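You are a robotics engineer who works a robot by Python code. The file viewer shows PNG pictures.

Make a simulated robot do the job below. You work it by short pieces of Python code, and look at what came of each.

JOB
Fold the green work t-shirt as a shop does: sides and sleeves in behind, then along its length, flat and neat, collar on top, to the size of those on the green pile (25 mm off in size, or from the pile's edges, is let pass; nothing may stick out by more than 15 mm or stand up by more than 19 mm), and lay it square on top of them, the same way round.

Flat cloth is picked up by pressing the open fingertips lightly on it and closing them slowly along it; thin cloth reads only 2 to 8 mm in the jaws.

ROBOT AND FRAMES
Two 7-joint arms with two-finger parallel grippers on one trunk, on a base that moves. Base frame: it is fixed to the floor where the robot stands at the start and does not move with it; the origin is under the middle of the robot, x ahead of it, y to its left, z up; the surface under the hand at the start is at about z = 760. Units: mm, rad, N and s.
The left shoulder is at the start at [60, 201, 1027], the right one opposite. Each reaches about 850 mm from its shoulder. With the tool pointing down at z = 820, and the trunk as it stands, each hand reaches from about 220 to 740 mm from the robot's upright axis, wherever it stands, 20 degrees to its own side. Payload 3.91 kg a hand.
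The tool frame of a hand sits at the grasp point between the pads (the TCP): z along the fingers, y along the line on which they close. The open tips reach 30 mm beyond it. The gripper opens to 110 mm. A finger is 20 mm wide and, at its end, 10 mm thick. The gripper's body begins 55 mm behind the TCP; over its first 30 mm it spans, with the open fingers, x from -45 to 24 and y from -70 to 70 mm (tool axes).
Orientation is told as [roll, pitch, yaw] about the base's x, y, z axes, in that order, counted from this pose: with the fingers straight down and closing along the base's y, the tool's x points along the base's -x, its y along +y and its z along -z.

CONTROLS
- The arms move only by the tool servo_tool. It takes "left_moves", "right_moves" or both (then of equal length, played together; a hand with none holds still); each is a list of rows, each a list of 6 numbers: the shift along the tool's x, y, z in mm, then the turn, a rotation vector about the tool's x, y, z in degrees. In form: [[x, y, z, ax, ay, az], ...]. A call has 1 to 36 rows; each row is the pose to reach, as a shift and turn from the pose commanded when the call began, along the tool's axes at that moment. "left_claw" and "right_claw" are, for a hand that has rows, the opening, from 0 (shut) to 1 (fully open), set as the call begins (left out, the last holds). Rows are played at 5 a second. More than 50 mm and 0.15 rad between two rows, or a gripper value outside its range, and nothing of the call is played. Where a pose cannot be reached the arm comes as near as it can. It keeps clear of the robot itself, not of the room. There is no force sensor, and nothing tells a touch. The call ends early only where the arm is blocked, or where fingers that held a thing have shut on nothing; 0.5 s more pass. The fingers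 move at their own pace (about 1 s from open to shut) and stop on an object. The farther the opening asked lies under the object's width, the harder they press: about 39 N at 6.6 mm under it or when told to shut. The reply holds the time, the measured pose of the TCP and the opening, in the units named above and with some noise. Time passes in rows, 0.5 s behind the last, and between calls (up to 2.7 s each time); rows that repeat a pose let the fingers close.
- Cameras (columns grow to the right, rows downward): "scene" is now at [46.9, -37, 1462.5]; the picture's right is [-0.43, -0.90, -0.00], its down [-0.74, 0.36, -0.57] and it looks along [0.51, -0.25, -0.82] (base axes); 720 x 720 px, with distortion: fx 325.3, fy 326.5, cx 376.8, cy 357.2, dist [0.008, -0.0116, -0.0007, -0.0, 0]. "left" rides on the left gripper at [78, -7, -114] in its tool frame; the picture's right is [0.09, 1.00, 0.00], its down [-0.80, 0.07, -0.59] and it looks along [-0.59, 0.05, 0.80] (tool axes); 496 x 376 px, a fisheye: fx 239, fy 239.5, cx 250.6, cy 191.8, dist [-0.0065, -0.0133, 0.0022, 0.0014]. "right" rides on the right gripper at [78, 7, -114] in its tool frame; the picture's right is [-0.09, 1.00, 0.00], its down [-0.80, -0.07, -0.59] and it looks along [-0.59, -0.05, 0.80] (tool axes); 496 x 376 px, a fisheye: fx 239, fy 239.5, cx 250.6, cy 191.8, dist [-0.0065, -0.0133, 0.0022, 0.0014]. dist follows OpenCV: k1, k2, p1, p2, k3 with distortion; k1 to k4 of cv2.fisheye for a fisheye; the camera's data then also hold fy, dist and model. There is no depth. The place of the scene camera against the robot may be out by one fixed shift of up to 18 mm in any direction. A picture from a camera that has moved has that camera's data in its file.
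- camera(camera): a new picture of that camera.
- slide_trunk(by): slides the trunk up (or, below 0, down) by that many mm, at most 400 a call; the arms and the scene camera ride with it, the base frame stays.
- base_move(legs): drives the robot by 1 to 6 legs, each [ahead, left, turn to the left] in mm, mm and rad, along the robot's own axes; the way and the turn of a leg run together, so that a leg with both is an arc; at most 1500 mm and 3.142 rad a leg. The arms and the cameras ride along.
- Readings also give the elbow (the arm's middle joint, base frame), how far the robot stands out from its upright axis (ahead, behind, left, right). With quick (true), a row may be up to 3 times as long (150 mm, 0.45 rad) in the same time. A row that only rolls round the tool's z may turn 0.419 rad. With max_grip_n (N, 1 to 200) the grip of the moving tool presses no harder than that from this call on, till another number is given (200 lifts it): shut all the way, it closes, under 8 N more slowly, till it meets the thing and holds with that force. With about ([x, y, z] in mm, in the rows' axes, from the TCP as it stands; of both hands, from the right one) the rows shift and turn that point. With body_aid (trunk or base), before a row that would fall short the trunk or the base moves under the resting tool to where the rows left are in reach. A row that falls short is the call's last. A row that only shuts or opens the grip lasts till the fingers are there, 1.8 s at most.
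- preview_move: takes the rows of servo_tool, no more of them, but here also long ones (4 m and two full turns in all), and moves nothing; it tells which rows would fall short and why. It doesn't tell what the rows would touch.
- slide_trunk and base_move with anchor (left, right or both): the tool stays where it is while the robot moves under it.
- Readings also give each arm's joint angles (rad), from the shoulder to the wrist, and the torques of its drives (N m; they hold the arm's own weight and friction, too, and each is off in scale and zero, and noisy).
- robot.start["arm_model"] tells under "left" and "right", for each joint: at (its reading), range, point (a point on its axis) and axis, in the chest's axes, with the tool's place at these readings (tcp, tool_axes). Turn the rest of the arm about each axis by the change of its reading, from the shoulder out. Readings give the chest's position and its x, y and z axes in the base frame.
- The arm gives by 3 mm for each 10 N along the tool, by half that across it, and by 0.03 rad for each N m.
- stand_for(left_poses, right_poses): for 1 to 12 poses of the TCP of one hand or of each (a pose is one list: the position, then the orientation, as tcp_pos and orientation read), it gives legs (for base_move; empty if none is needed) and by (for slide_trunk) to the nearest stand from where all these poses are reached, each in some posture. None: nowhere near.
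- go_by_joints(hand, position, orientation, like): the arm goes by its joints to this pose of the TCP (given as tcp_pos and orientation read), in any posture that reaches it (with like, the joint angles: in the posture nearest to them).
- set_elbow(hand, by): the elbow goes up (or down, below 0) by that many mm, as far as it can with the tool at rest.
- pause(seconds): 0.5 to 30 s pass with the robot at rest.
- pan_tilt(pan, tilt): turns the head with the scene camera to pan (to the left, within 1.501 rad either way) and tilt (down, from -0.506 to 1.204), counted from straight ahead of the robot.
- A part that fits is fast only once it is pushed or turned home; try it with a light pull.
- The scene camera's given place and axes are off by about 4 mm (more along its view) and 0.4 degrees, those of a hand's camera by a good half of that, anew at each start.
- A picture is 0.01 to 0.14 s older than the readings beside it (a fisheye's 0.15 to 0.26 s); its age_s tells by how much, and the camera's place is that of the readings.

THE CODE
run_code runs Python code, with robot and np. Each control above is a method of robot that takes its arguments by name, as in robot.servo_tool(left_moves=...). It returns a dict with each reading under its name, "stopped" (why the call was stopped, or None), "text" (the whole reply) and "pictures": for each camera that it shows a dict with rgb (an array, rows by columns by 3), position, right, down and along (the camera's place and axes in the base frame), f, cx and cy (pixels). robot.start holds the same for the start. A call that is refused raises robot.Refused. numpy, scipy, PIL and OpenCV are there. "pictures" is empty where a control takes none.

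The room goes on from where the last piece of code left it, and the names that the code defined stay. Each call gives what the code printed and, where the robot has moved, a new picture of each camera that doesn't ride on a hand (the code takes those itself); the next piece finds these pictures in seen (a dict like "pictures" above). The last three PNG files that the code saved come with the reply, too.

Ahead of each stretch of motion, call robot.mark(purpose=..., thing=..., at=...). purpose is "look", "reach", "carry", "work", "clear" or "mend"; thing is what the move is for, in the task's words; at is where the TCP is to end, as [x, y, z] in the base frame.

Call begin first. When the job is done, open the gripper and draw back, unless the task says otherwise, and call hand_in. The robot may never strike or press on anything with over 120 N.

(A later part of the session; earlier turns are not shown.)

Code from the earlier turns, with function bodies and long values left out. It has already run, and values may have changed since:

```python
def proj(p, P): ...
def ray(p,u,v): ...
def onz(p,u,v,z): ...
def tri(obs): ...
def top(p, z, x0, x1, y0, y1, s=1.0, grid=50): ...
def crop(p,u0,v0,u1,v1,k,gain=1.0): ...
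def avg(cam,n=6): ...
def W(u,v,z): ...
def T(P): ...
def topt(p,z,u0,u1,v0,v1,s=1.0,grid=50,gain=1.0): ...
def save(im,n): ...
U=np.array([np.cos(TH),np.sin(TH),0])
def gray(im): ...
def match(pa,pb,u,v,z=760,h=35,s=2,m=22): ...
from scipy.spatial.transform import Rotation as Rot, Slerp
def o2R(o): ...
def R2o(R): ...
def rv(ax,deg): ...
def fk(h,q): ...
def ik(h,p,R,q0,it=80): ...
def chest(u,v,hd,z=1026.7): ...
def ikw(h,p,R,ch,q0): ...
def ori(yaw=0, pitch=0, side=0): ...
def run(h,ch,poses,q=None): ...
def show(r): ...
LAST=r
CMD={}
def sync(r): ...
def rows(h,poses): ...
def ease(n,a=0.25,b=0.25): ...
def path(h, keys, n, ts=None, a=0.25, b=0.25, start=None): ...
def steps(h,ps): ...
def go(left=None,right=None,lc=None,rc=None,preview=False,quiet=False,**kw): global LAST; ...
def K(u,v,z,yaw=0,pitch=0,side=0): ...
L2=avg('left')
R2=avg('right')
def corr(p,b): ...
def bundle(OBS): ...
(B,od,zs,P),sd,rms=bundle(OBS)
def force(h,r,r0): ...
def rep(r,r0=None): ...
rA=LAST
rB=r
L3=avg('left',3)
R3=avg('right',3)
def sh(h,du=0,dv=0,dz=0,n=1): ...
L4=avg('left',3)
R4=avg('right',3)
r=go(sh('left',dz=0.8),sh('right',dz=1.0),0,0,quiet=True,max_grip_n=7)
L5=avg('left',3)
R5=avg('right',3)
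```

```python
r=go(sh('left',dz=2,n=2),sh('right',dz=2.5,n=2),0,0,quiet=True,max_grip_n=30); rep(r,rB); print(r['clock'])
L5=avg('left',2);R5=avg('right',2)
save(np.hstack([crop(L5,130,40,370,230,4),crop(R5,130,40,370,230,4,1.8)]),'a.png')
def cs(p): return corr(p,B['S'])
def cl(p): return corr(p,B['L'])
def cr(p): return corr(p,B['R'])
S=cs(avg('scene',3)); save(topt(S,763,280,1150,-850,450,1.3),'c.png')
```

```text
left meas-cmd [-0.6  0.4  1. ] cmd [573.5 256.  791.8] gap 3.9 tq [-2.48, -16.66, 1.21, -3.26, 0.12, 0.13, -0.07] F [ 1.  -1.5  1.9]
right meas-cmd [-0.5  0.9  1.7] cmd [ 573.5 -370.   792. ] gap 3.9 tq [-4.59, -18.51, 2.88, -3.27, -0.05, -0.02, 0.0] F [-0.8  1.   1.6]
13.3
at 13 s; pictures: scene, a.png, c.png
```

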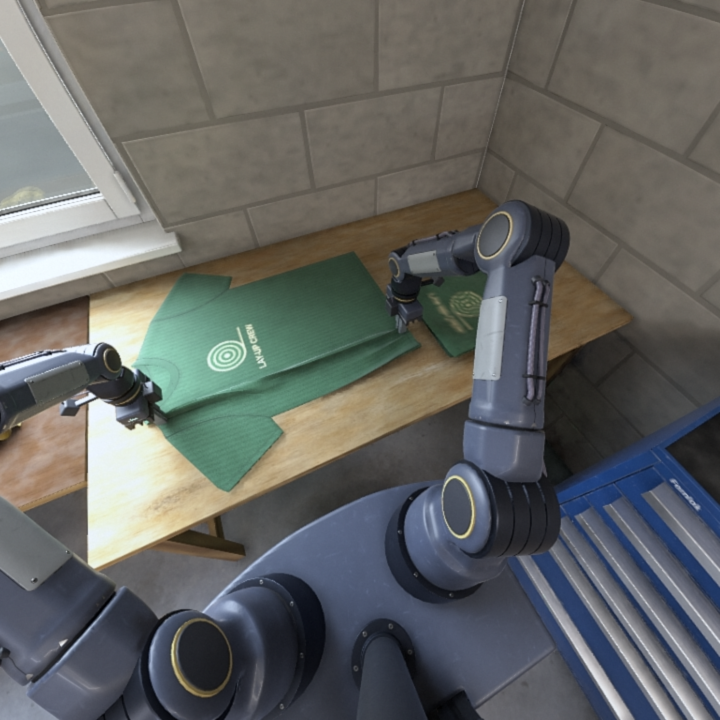

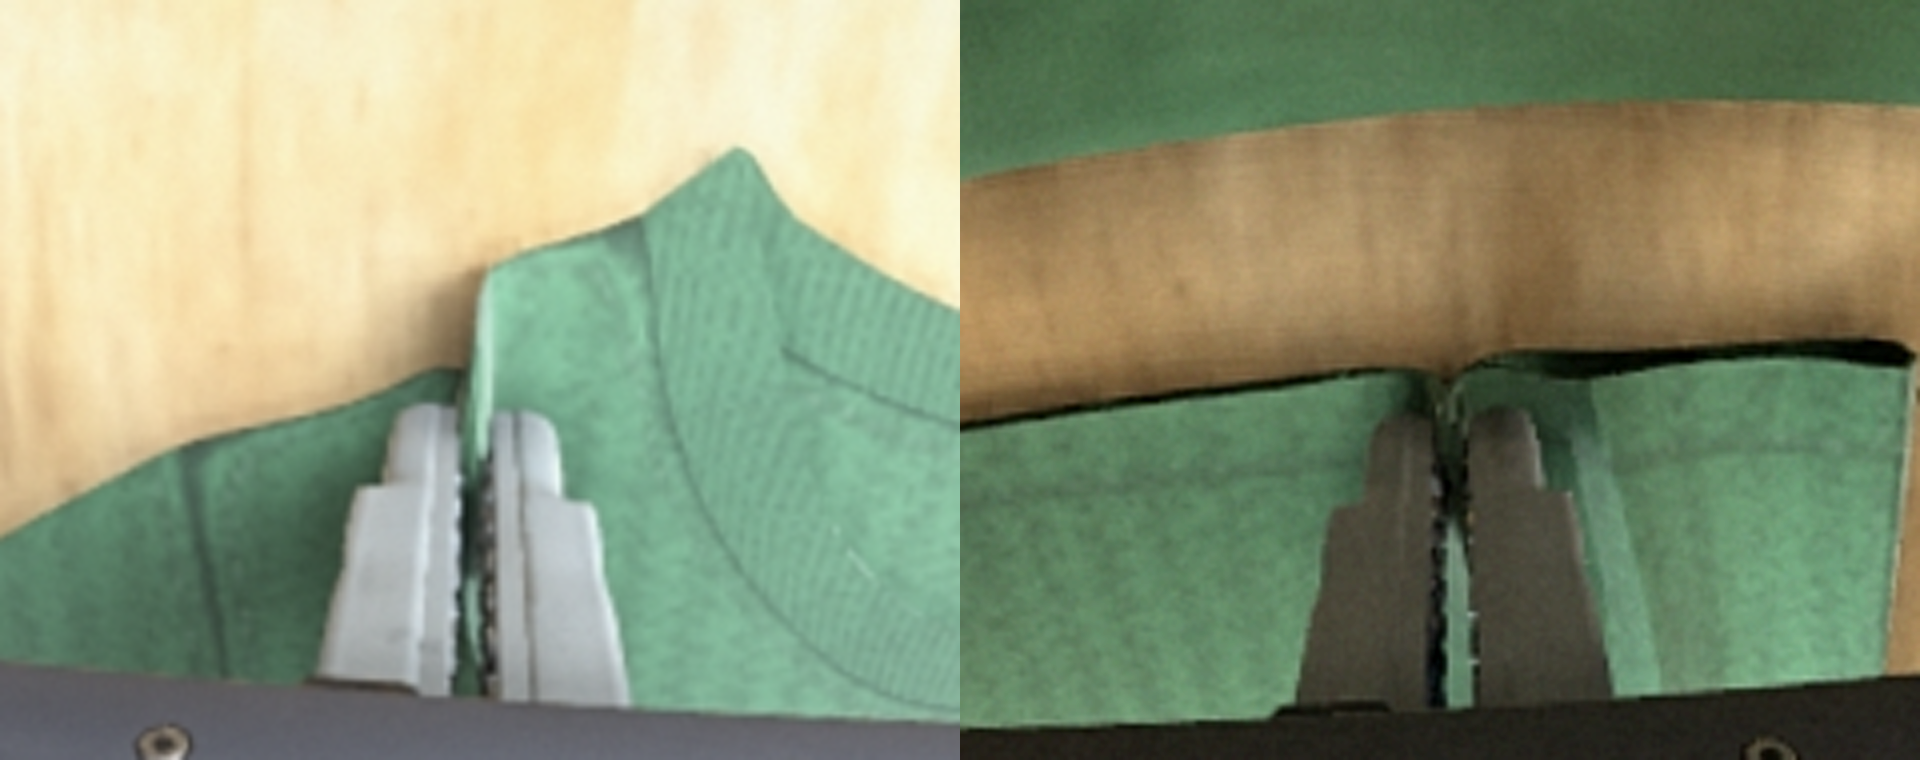

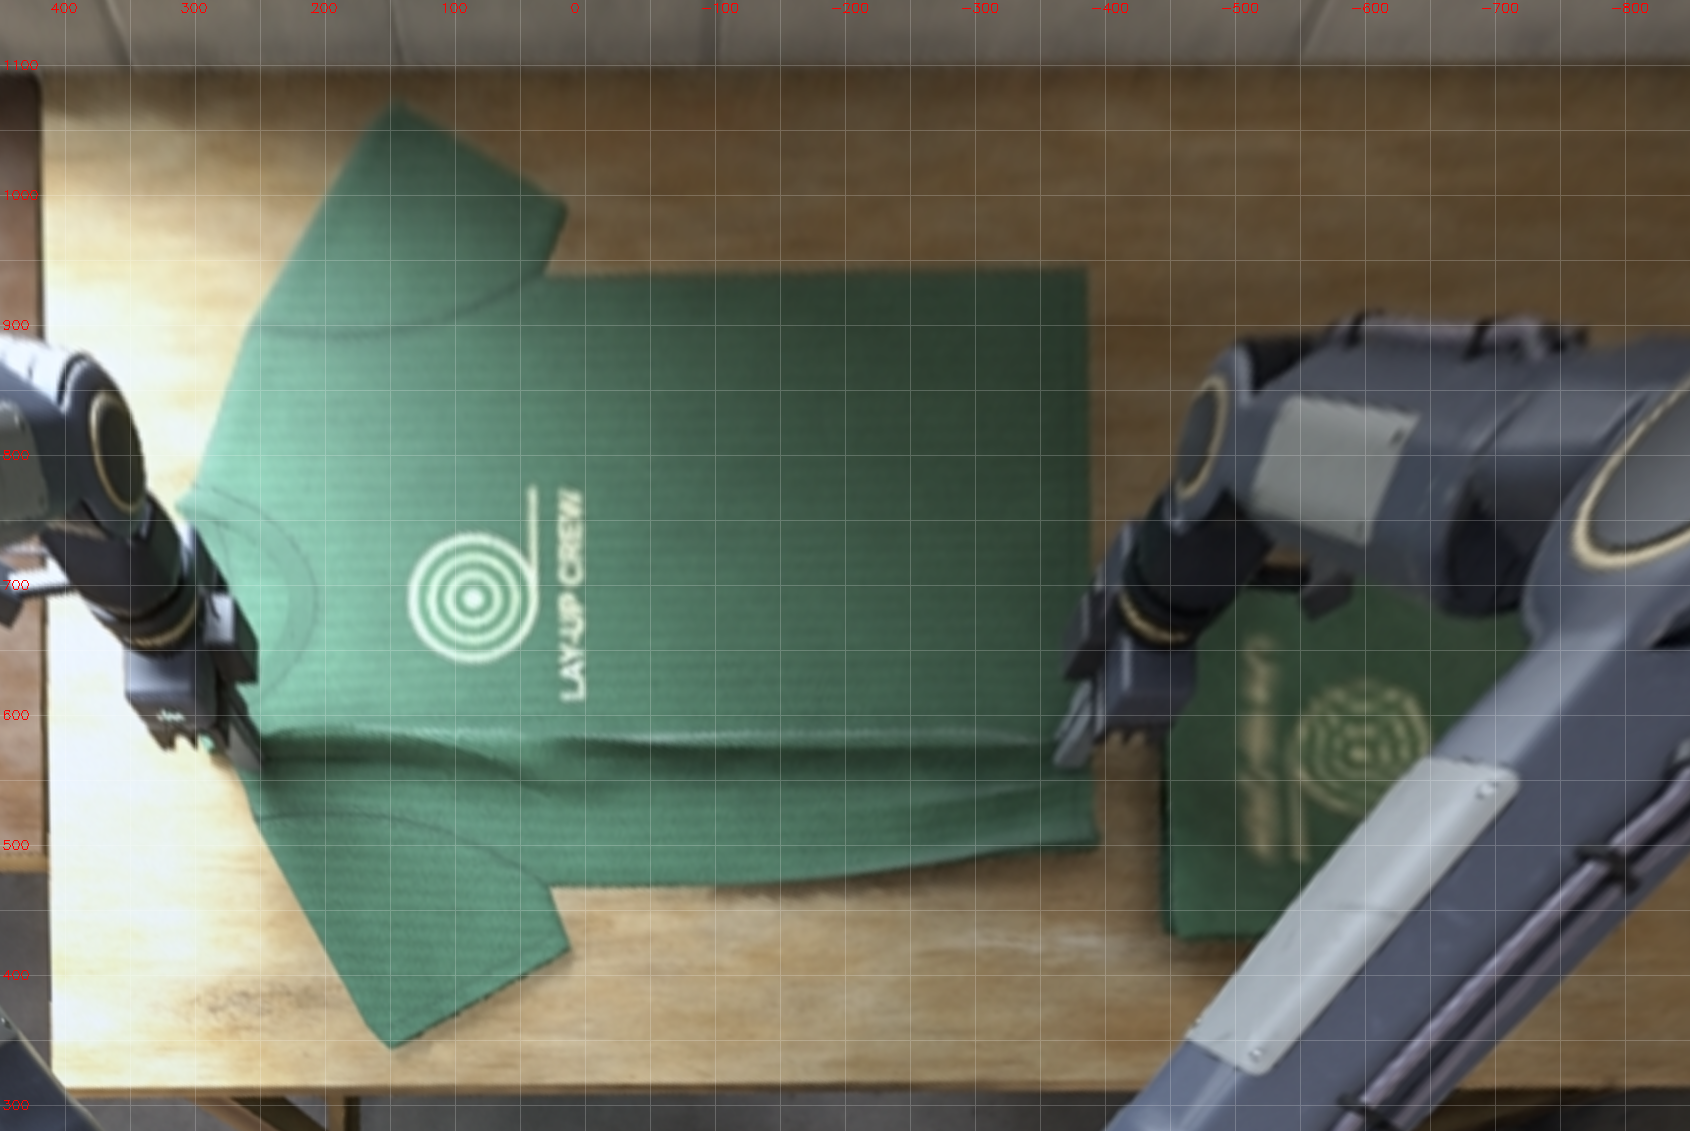

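```python
robot.mark(purpose='work',thing='green work t-shirt',at=W(570,275,1000).round().tolist())
pl=path('left',[K(573,258,850,-90,0),K(570,275,1000,-90,12)],12); pr=path('right',[K(573,-372,850,90,0),K(570,-356,1000,90,12)],12)
r=go(pl,pr); rep(r)
L6=avg('left',2);R6=avg('right',2)
save(np.hstack([crop(L6,0,0,496,260,2),crop(R6,0,0,496,260,2,1.6)]),'a.png')
S=avg('scene',3); save(crop(S,60,220,520,520,3,1.1),'b.png')
```

```text
left uvz [ 569.1  275.3 1000.4] z-axis [ 0.207 -0.003 -0.978] y-axis [0.978 0.001 0.207] gap 3.9 q [0.222, 0.457, 0.209, 1.464, -0.49, 1.042, -1.442]
right uvz [ 569.4 -354.7 1001.8] z-axis [ 0.205 -0.001 -0.979] y-axis [-0.979  0.004 -0.205] gap 3.9 q [0.281, 0.456, 0.211, 1.429, -0.476, 1.056, -1.513]
base [ 22.2 -24.6   0. ] hd 0.24 chest z 1026.6 t 16.2 stopped None
left meas-cmd [-0.9  0.3  0.4] cmd [ 570.  275. 1000.] gap 3.9 tq [-2.46, -13.78, 2.42, -5.56, -0.05, -0.24, 0.02] F 
right meas-cmd [-0.6  1.3  1.8] cmd [ 570. -356. 1000.] gap 3.9 tq [-3.77, -15.11, 3.3, -5.31, -0.18, -0.15, 0.0] F
at 17 s; pictures: scene, a.png, b.png
```

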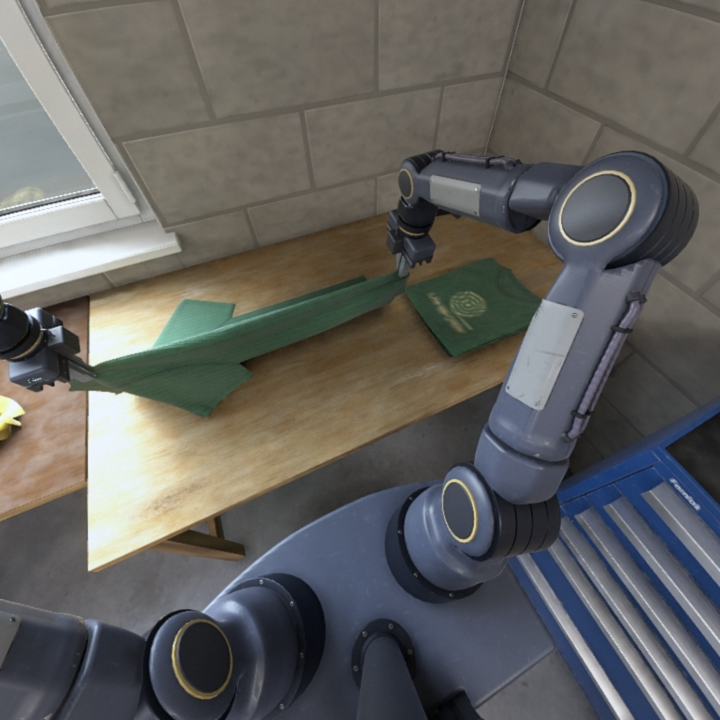

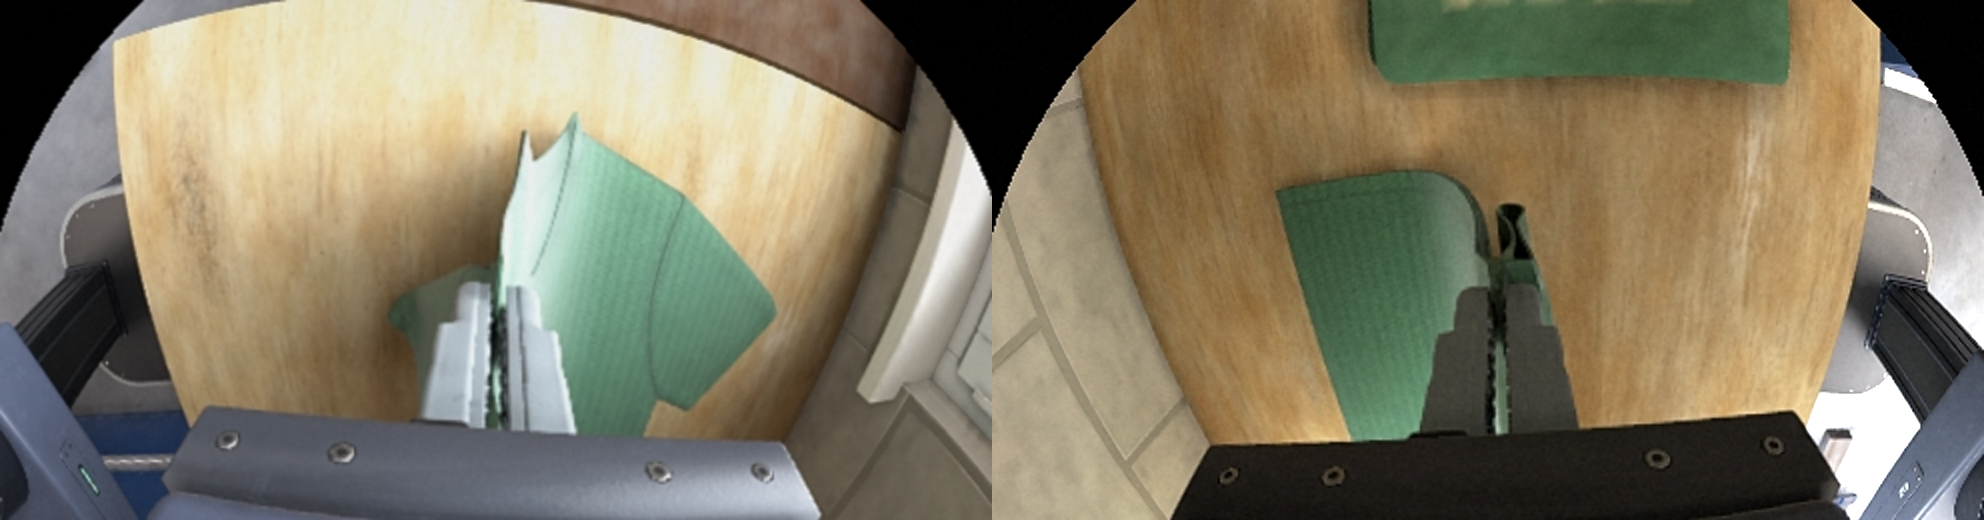

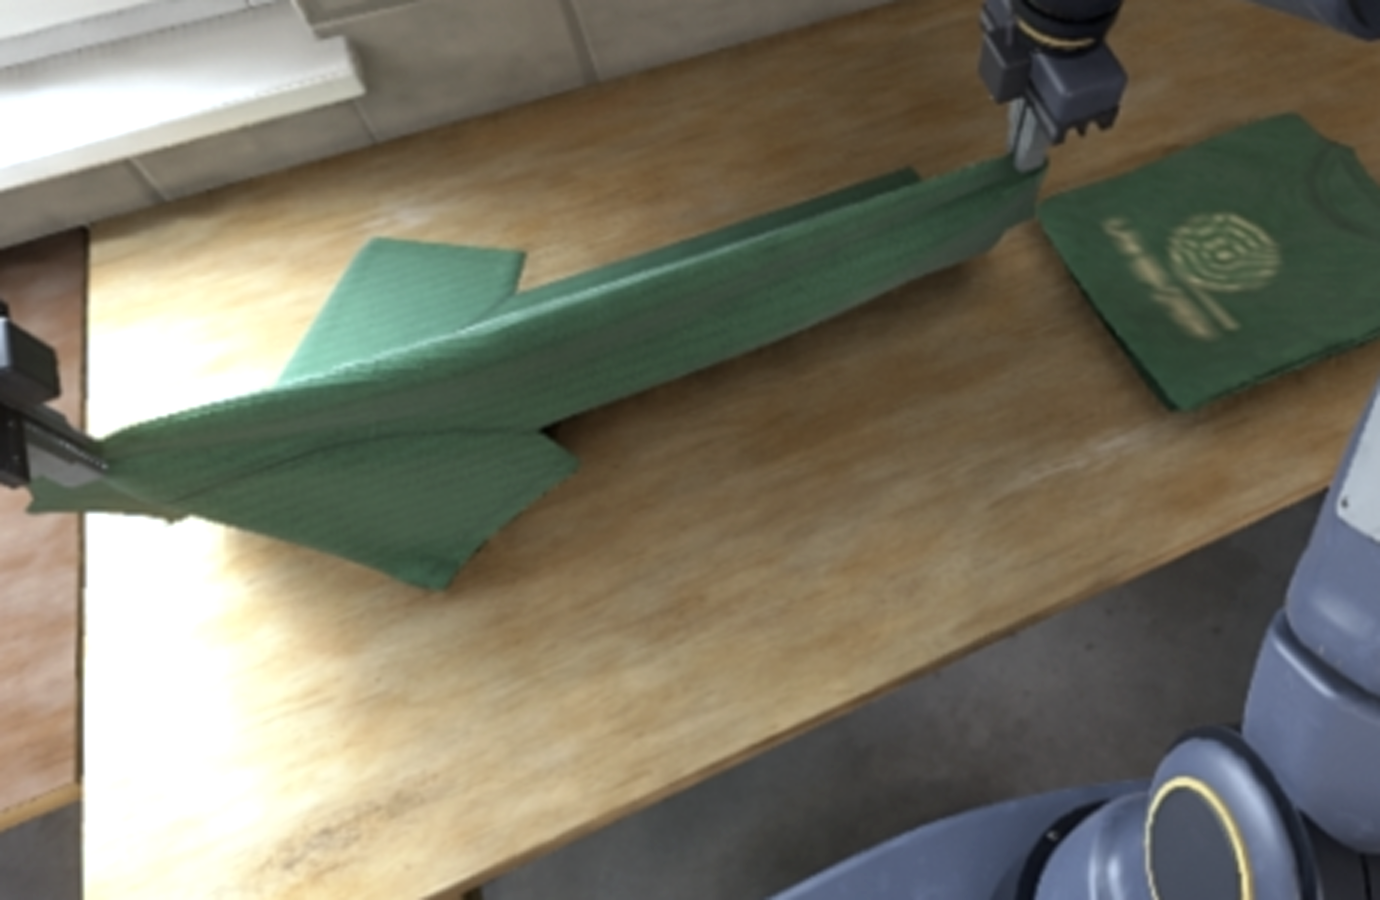

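```python
X,e=tri([(cl(L2),34,257.5),(cl(L6),45,239)]); print('chest led',T(X).round(),e)
X,e=tri([(cr(R2),(1912-992)/2,548/2),(cr(R6),(1908-992)/2,486/2)]); print('chest plate',T(X).round(),e)
kl=[K(520,300,1150,-90,25),K(420,322,1290,-90,42),K(290,330,1315,-90,45)]
kr=[K(520,-332,1150,90,25),K(420,-311,1290,90,42),K(290,-303,1315,90,45)]
pl=path('left',kl,22,a=0.15,b=0.35); pr=path('right',kr,22,a=0.15,b=0.35)
go(pl,pr,preview=True)
robot.mark(purpose='work',thing='green work t-shirt',at=W(290,330,1315).round().tolist())
r=go(pl,pr); rep(r)
L7=avg('left',1);R7=avg('right',1)
save(np.hstack([crop(L7,0,0,496,260,2),crop(R7,0,0,496,260,2,1.6)]),'a.png')
```

```text
chest led [212.  44. 823.] [np.float64(1.594126045689925), np.float64(1.594126045689817)]
chest plate [ 206. -118.  827.] [np.float64(0.281643593580219), np.float64(0.2816435935803567)]
left 22 max step [31.503  0.048]
right 22 max step [31.486  0.048]
every row is in reach
left uvz [ 289.   331.2 1315. ] z-axis [ 0.705 -0.006 -0.709] y-axis [0.71  0.001 0.705] gap 3.6 q [0.215, -0.607, 0.047, 1.548, -0.094, 1.372, -1.902]
right uvz [ 288.9 -301.8 1315.7] z-axis [ 0.703 -0.003 -0.711] y-axis [-0.711 -0.    -0.703] gap 3.9 q [0.103, -0.637, 0.276, 1.634, -0.223, 1.377, -1.573]
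base [ 22.2 -24.6   0. ] hd 0.24 chest z 1026.4 t 22.1 stopped None
left meas-cmd [-1.   1.2 -0. ] cmd [ 290.  330. 1315.] gap 3.6 tq [3.48, 0.5, 1.28, -5.36, 0.26, -1.13, -0.05] F 
right meas-cmd [-1.1  1.2  0.7] cmd [ 290. -303. 1315.] gap 3.9 tq [1.54, 2.68, 1.6, -5.75, -0.29, -0.97, -0.02] F
at 23 s; pictures: scene, a.png
```

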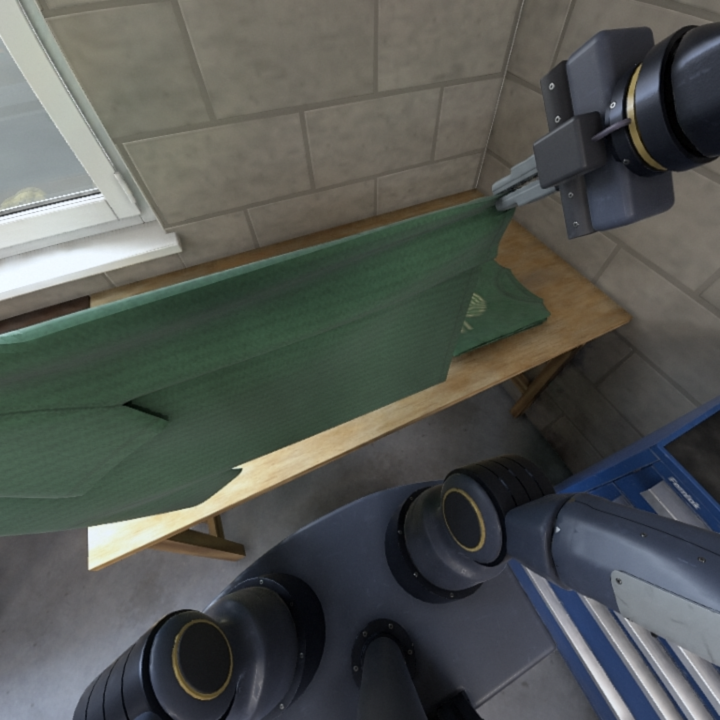

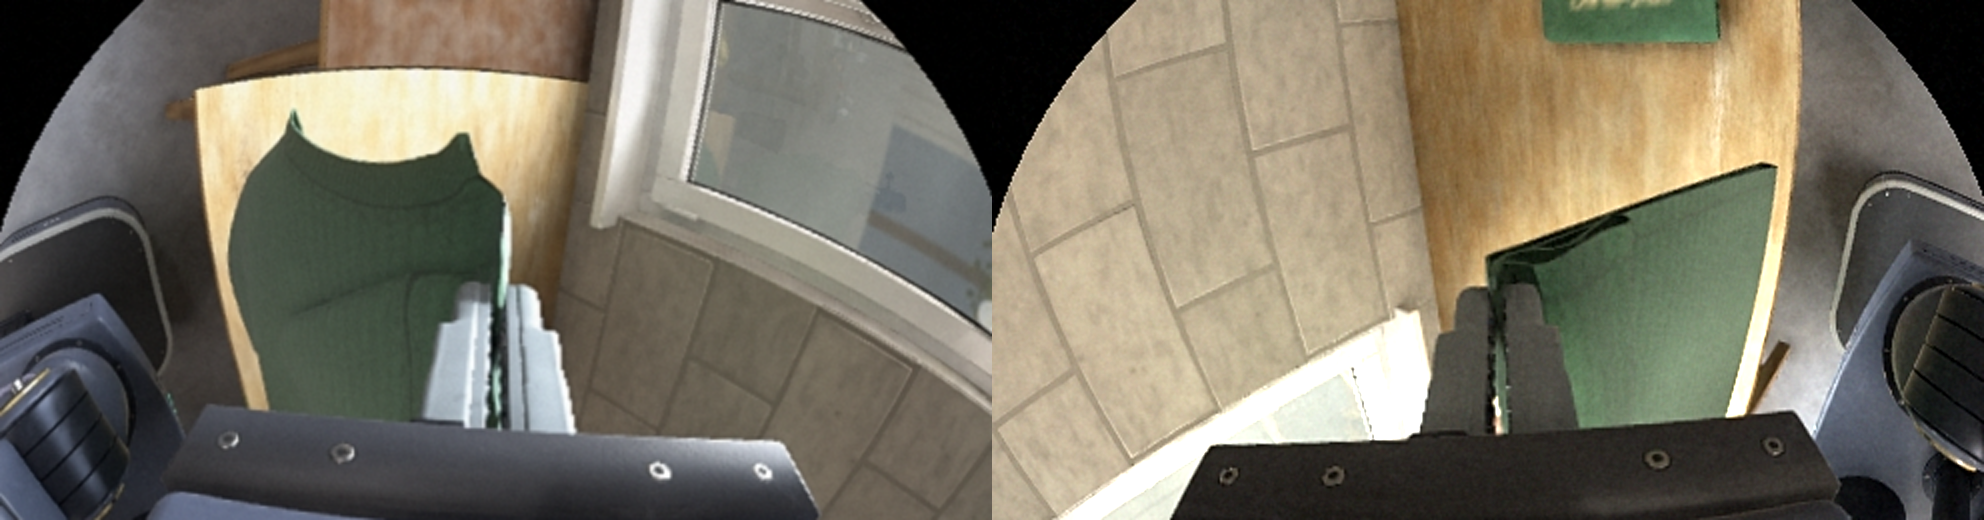

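```python
S8=cs(avg('scene',1));L8=cl(avg('left',1));R8=cr(avg('right',1))
save(np.hstack([crop(L8,0,0,496,260,2,1.3),crop(R8,0,0,496,260,2,1.3)]),'a.png')
save(crop(S8,0,180,540,600,3,1.4),'b.png')
```

```text
at 23 s; pictures: a.png, b.png
```

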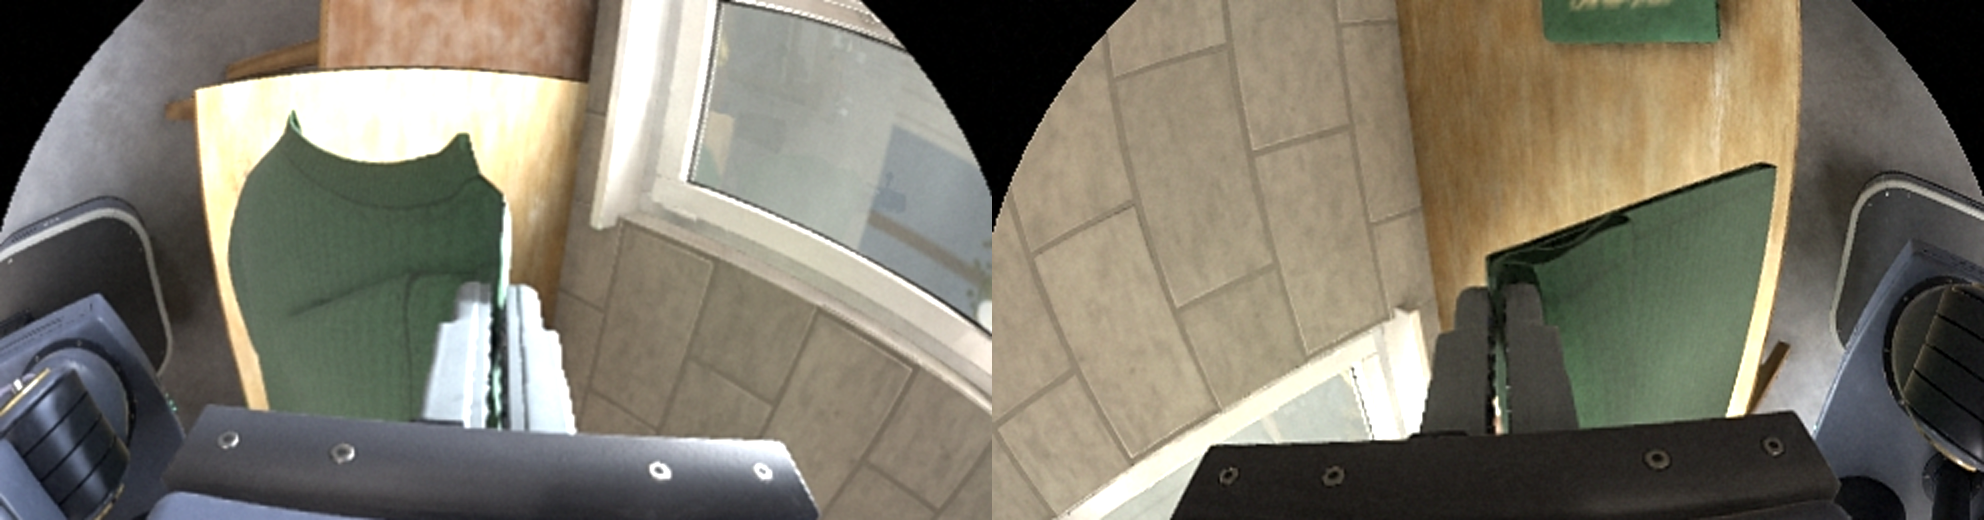

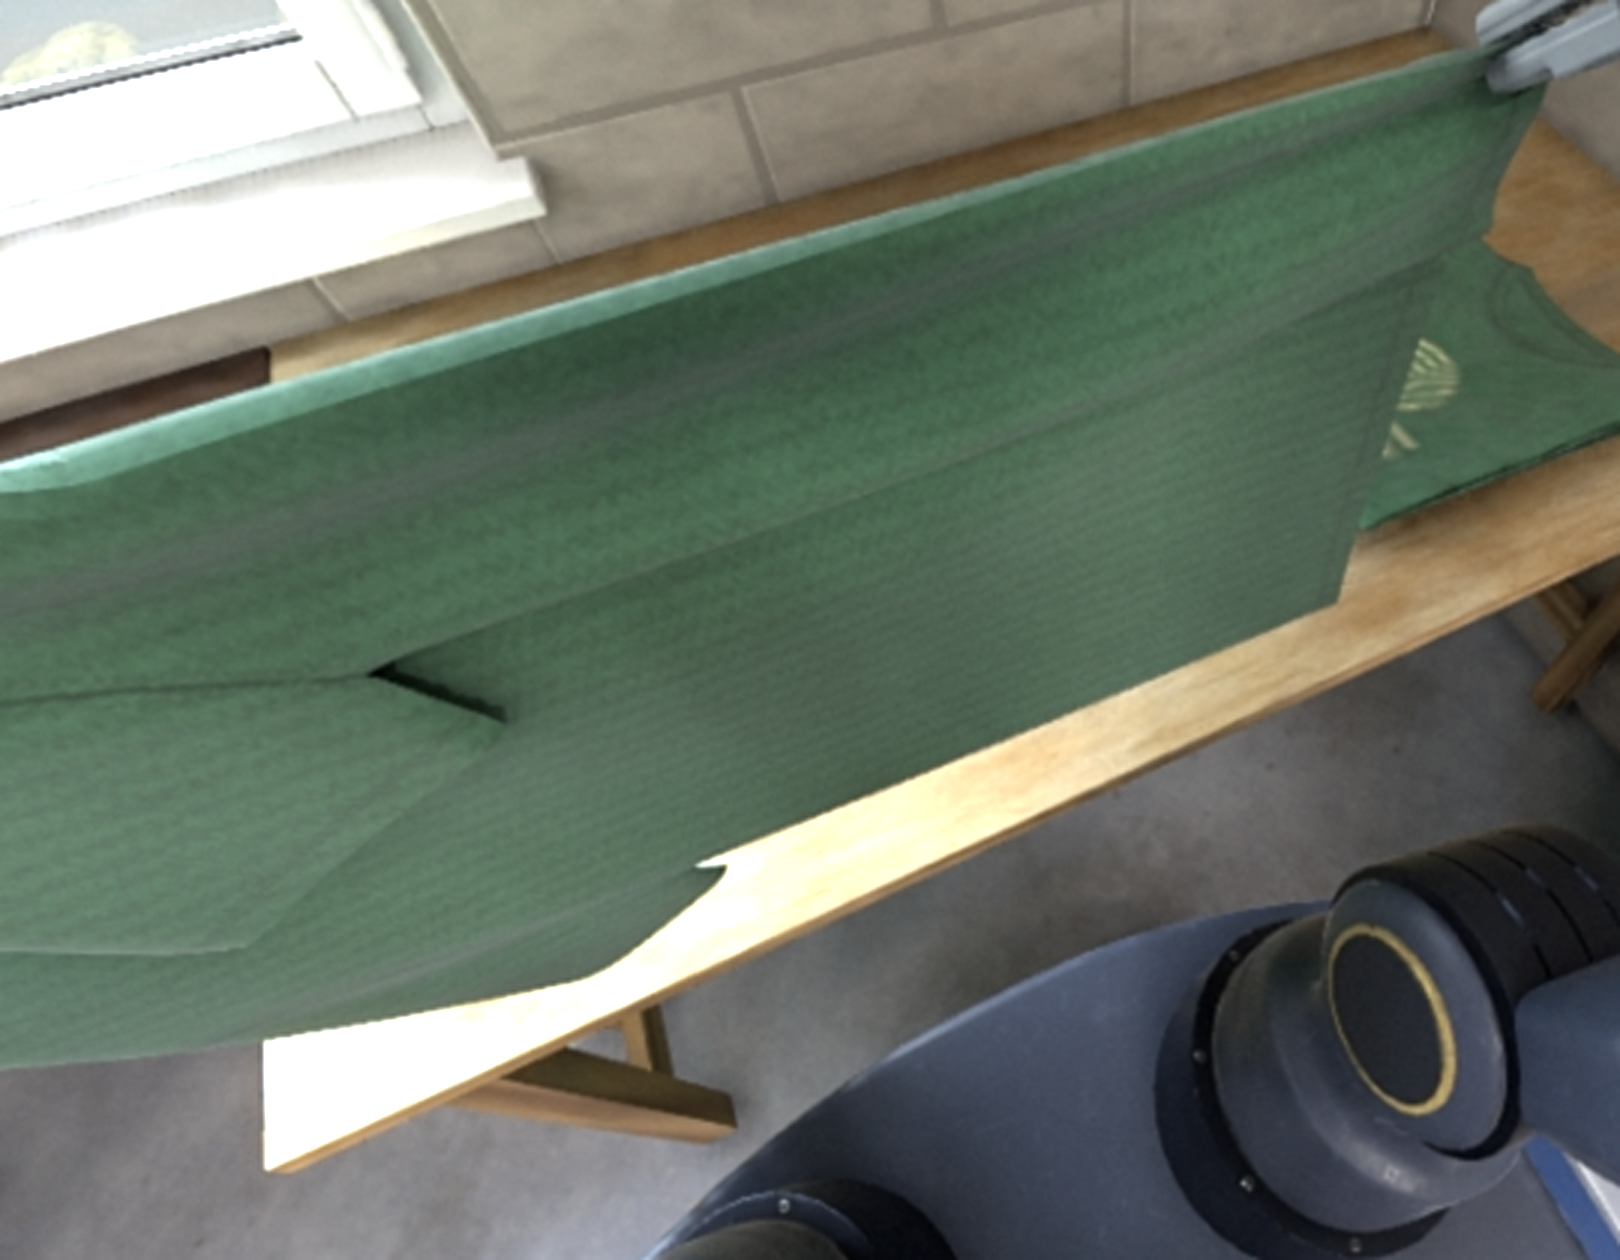

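```python
X,e=tri([(R8,391.5,83),(S8,446,380)]); print('hem corner',T(X).round(),e)
for z in (760,780,800,820): print(z,T(onz(S8,198,505,z)).round(),T(onz(L8,129,178,z)).round())
def onu(p,a,b,u):
    d=ray(p,a,b); t=(u-p['position']@U)/(d@U); return T(p['position']+t*d).round()
for nm,px in dict(armpitB=(232,468),lowB=(243,470),armpitA=(123,404),tipA=(82,496),lowA=(168,420),hemA=(497,256),top1=(100,309),top2=(250,266),top3=(400,222)).items():
    print(nm,onu(S8,*px,315),onu(S8,*px,330))
save(crop(L8,90,30,290,230,5,1.3),'a.png')
```

```text
hem corner [ 305. -313.  937.] [np.float64(3.66480373716107), np.float64(3.664803737161138)]
760 [343. 211. 760.] [359.  11. 760.]
780 [335. 203. 780.] [354.  24. 780.]
800 [328. 196. 800.] [349.  37. 800.]
820 [320. 188. 820.] [344.  49. 820.]
armpitB [315.  90. 924.] [330.  99. 890.]
lowB [315.  81. 898.] [330.  89. 862.]
armpitA [ 315.  110. 1173.] [ 330.  120. 1155.]
tipA [ 315.  244. 1027.] [ 330.  262. 1000.]
lowA [ 315.   94. 1119.] [ 330.  103. 1097.]
hemA [ 315. -343. 1202.] [ 330. -361. 1186.]
top1 [ 315.   59. 1288.] [ 330.   66. 1277.]
top2 [ 315.  -54. 1288.] [ 330.  -54. 1277.]
top3 [ 315. -197. 1290.] [ 330. -206. 1279.]
at 23 s; pictures: a.png
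```

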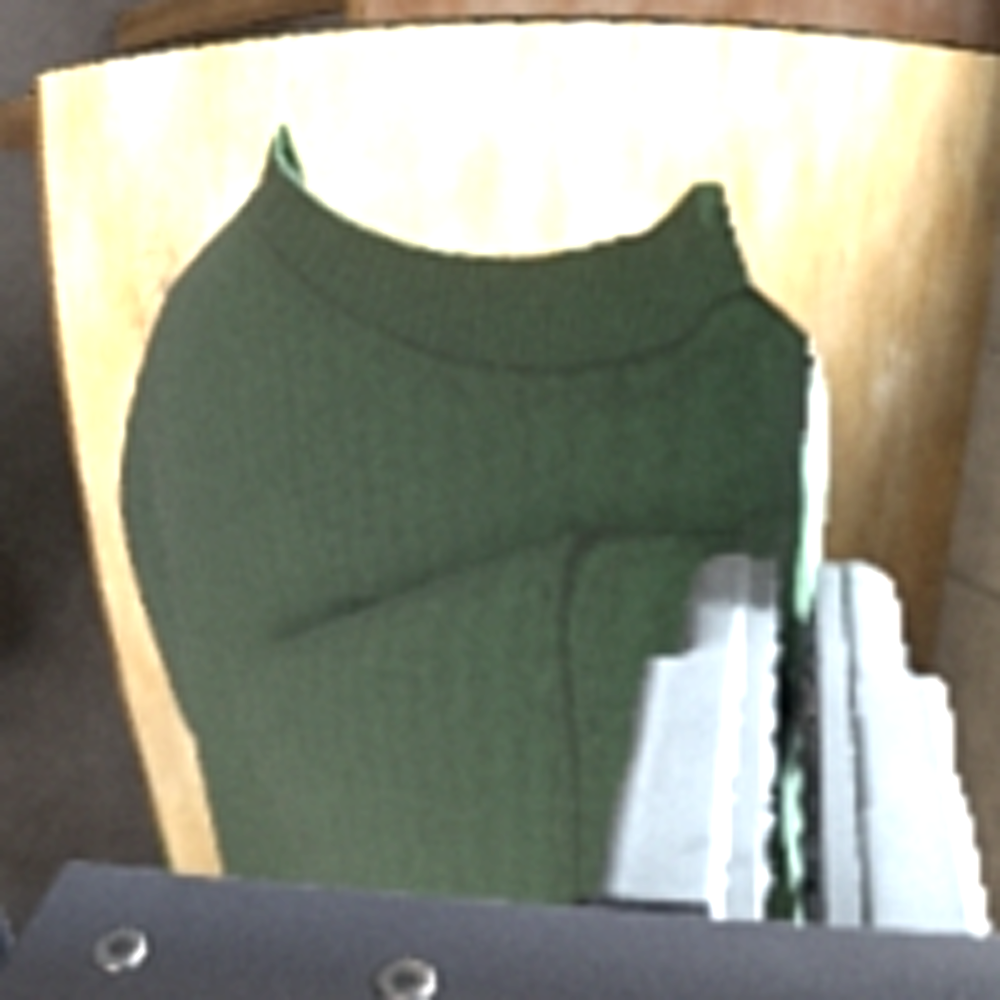

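```python
def KT(u,v,z,yaw=0,pitch=0,side=0):
    R=ori(yaw,pitch,side); return (W(u,v,z)-30*R[:,2],R)
def tip(h): p,R=CMD[h]; return T(p+30*R[:,2]).round(1)
def base(legs,**kw):
    global LAST
    r0=LAST; r=robot.base_move(legs=legs,**kw); LAST=r
    for h in CMD:   # carry the commanded poses along with the measured change
        Rm=np.array(r['chest axes']).T@np.array(r0['chest axes'])
        off=CMD[h][0]-np.array(r0[h+'_tcp_pos'])
        CMD[h]=(np.array(r[h+'_tcp_pos'])+Rm@off,Rot.from_matrix(Rm).as_matrix()@CMD[h][1])
    show(r); return r
print(tip('left'),tip('right'))
robot.mark(purpose='work',thing='green work t-shirt',at=KT(803,325,776,-90,18)[0].round().tolist())
kl=[KT(282,329,1275,-90,40),KT(272,328,1205,-90,33)]; kr=[KT(282,-304,1275,90,40),KT(272,-305,1205,90,33)]
pl=path('left',kl,8,a=0.3,b=0.4); pr=path('right',kr,8,a=0.3,b=0.4)
go(pl,pr,preview=True)
r=go(pl,pr)
S=cs(robot.camera(camera='scene')['pictures']['scene']); save(crop(S,0,180,540,600,2,1.4),'b.png')
r=base([[62,0,0]]); print(tip('left'),tip('right'))
L8=cl(avg('left',1));R8=cr(avg('right',1))
save(np.hstack([crop(L8,0,0,496,260,2,1.3),crop(R8,0,0,496,260,2,1.3)]),'a.png')
```

```text
[ 311.2  330.  1293.8] [ 311.2 -303.  1293.8]
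left 8 max step [18.776  0.048]
right 8 max step [18.776  0.048]
every row is in reach
left uvz [ 254.4  328.7 1229.5] z-axis [ 0.546  0.001 -0.838] y-axis [ 0.838 -0.003  0.546] gap 3.6 q [0.241, -0.695, 0.0, 1.785, -0.152, 1.401, -1.944]
right uvz [ 254.  -303.9 1230.4] z-axis [ 0.546  0.002 -0.838] y-axis [-0.838 -0.003 -0.546] gap 3.9 q [0.087, -0.731, 0.204, 1.866, -0.216, 1.431, -1.606]
base [ 22.2 -24.6   0. ] hd 0.24 chest z 1026.7 t 24.5 stopped None
left uvz [ 317.3  328.7 1229.9] z-axis [ 0.547  0.001 -0.837] y-axis [ 0.837 -0.003  0.547] gap 3.6 q [0.241, -0.695, 0.0, 1.784, -0.152, 1.403, -1.944]
right uvz [ 316.9 -303.8 1230.7] z-axis [ 0.546  0.002 -0.838] y-axis [-0.838 -0.003 -0.546] gap 3.9 q [0.087, -0.73, 0.204, 1.864, -0.216, 1.431, -1.606]
base [ 85.1 -24.9   0. ] hd 0.01 chest z 1026.7 t 26.7 stopped None
[ 334.8  328.  1205.4] [ 334.9 -304.9 1205.3]
at 27 s; pictures: scene, b.png, a.png
```

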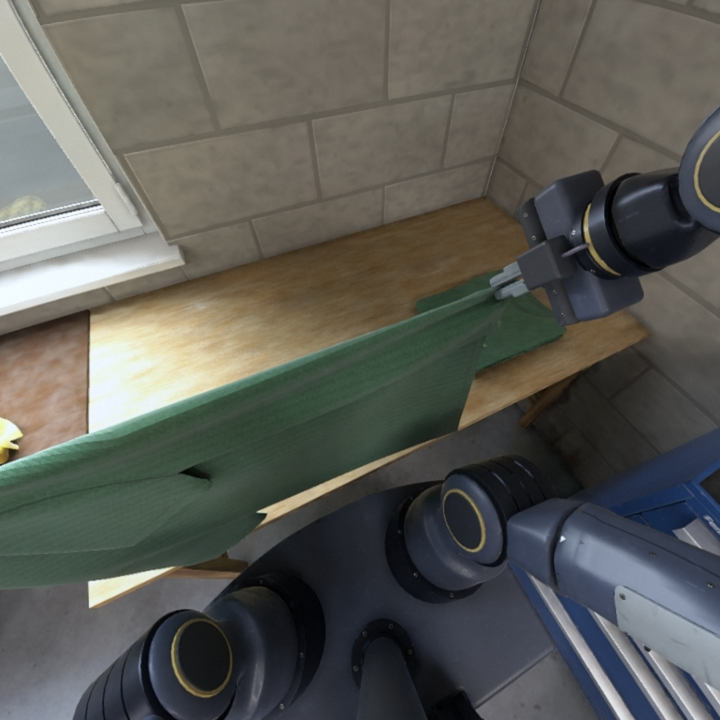

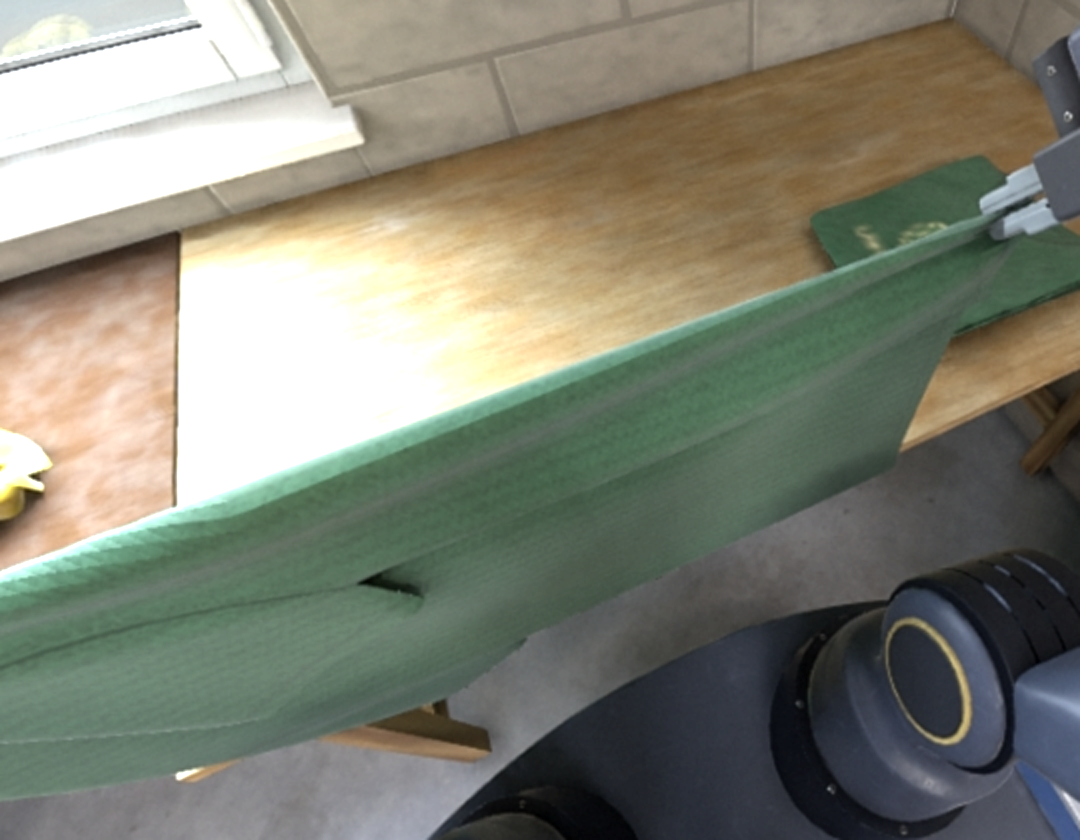

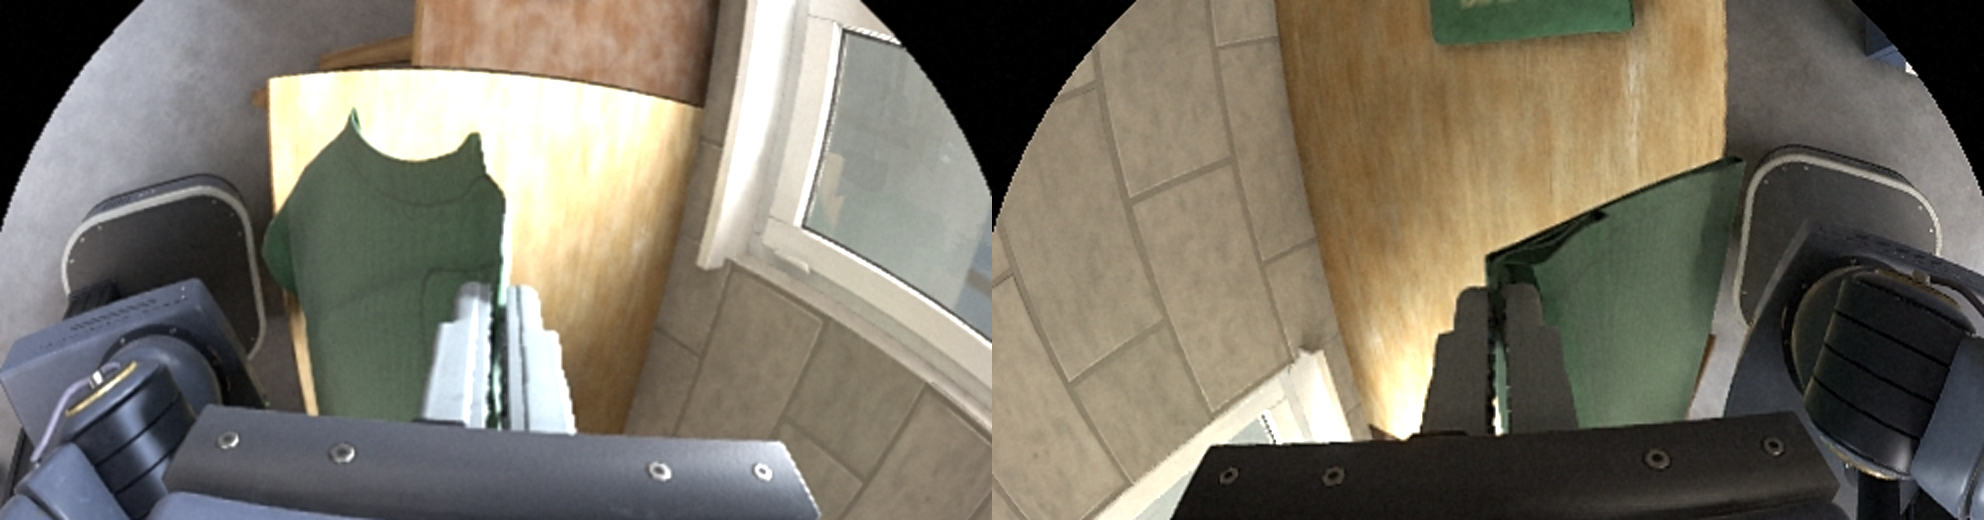

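```python
ks=[(420,1140,24),(560,1000,10),(700,860,6),(762,805,9),(800,780,13)]
pl=path('left',[KT(u,326,z,-90,p) for u,z,p in ks],25,a=0.15,b=0.35); pr=path('right',[KT(u,-307,z,90,p) for u,z,p in ks],25,a=0.15,b=0.35)
go(pl,pr,preview=True)
r=go(pl,pr); rep(r)
def look(z=765,box=(280,1000,-500,450),s=1.7,hands=True,n=3):
    global S,L,R_
    S=cs(avg('scene',n)); save(topt(S,z,*box,s,gain=1.15),'c.png')
    if hands:
        L=cl(avg('left',2));R_=cr(avg('right',2))
        save(np.hstack([crop(L,0,0,496,260,2,1.0),crop(R_,0,0,496,260,2,1.5)]),'a.png')
look()
```

```text
left 25 max step [34.041  0.049]
right 25 max step [34.034  0.049]
every row is in reach
left uvz [793.2 327.5 809.6] z-axis [ 0.223  0.001 -0.975] y-axis [ 0.975 -0.003  0.223] gap 3.6 q [0.269, 1.201, 0.093, 0.649, -0.426, 1.014, -1.688]
right uvz [ 792.3 -304.1  810. ] z-axis [ 0.23   0.002 -0.973] y-axis [-0.973 -0.001 -0.23 ] gap 3.6 q [0.185, 1.175, 0.143, 0.791, -0.539, 0.948, -1.494]
base [ 85.2 -24.9   0. ] hd 0.01 chest z 1026.7 t 35.8 stopped None
left meas-cmd [-0.   1.5  0.4] cmd [793.3 326.  809.2] gap 3.6 tq [-4.19, -21.21, 0.92, -5.63, 0.03, -0.29, -0.1] F 
right meas-cmd [-0.9  2.9  0.8] cmd [ 793.3 -307.   809.2] gap 3.6 tq [-6.18, -22.69, 2.58, -4.55, -0.11, -0.29, 0.03] F
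at 36 s; pictures: scene, c.png, a.png
```

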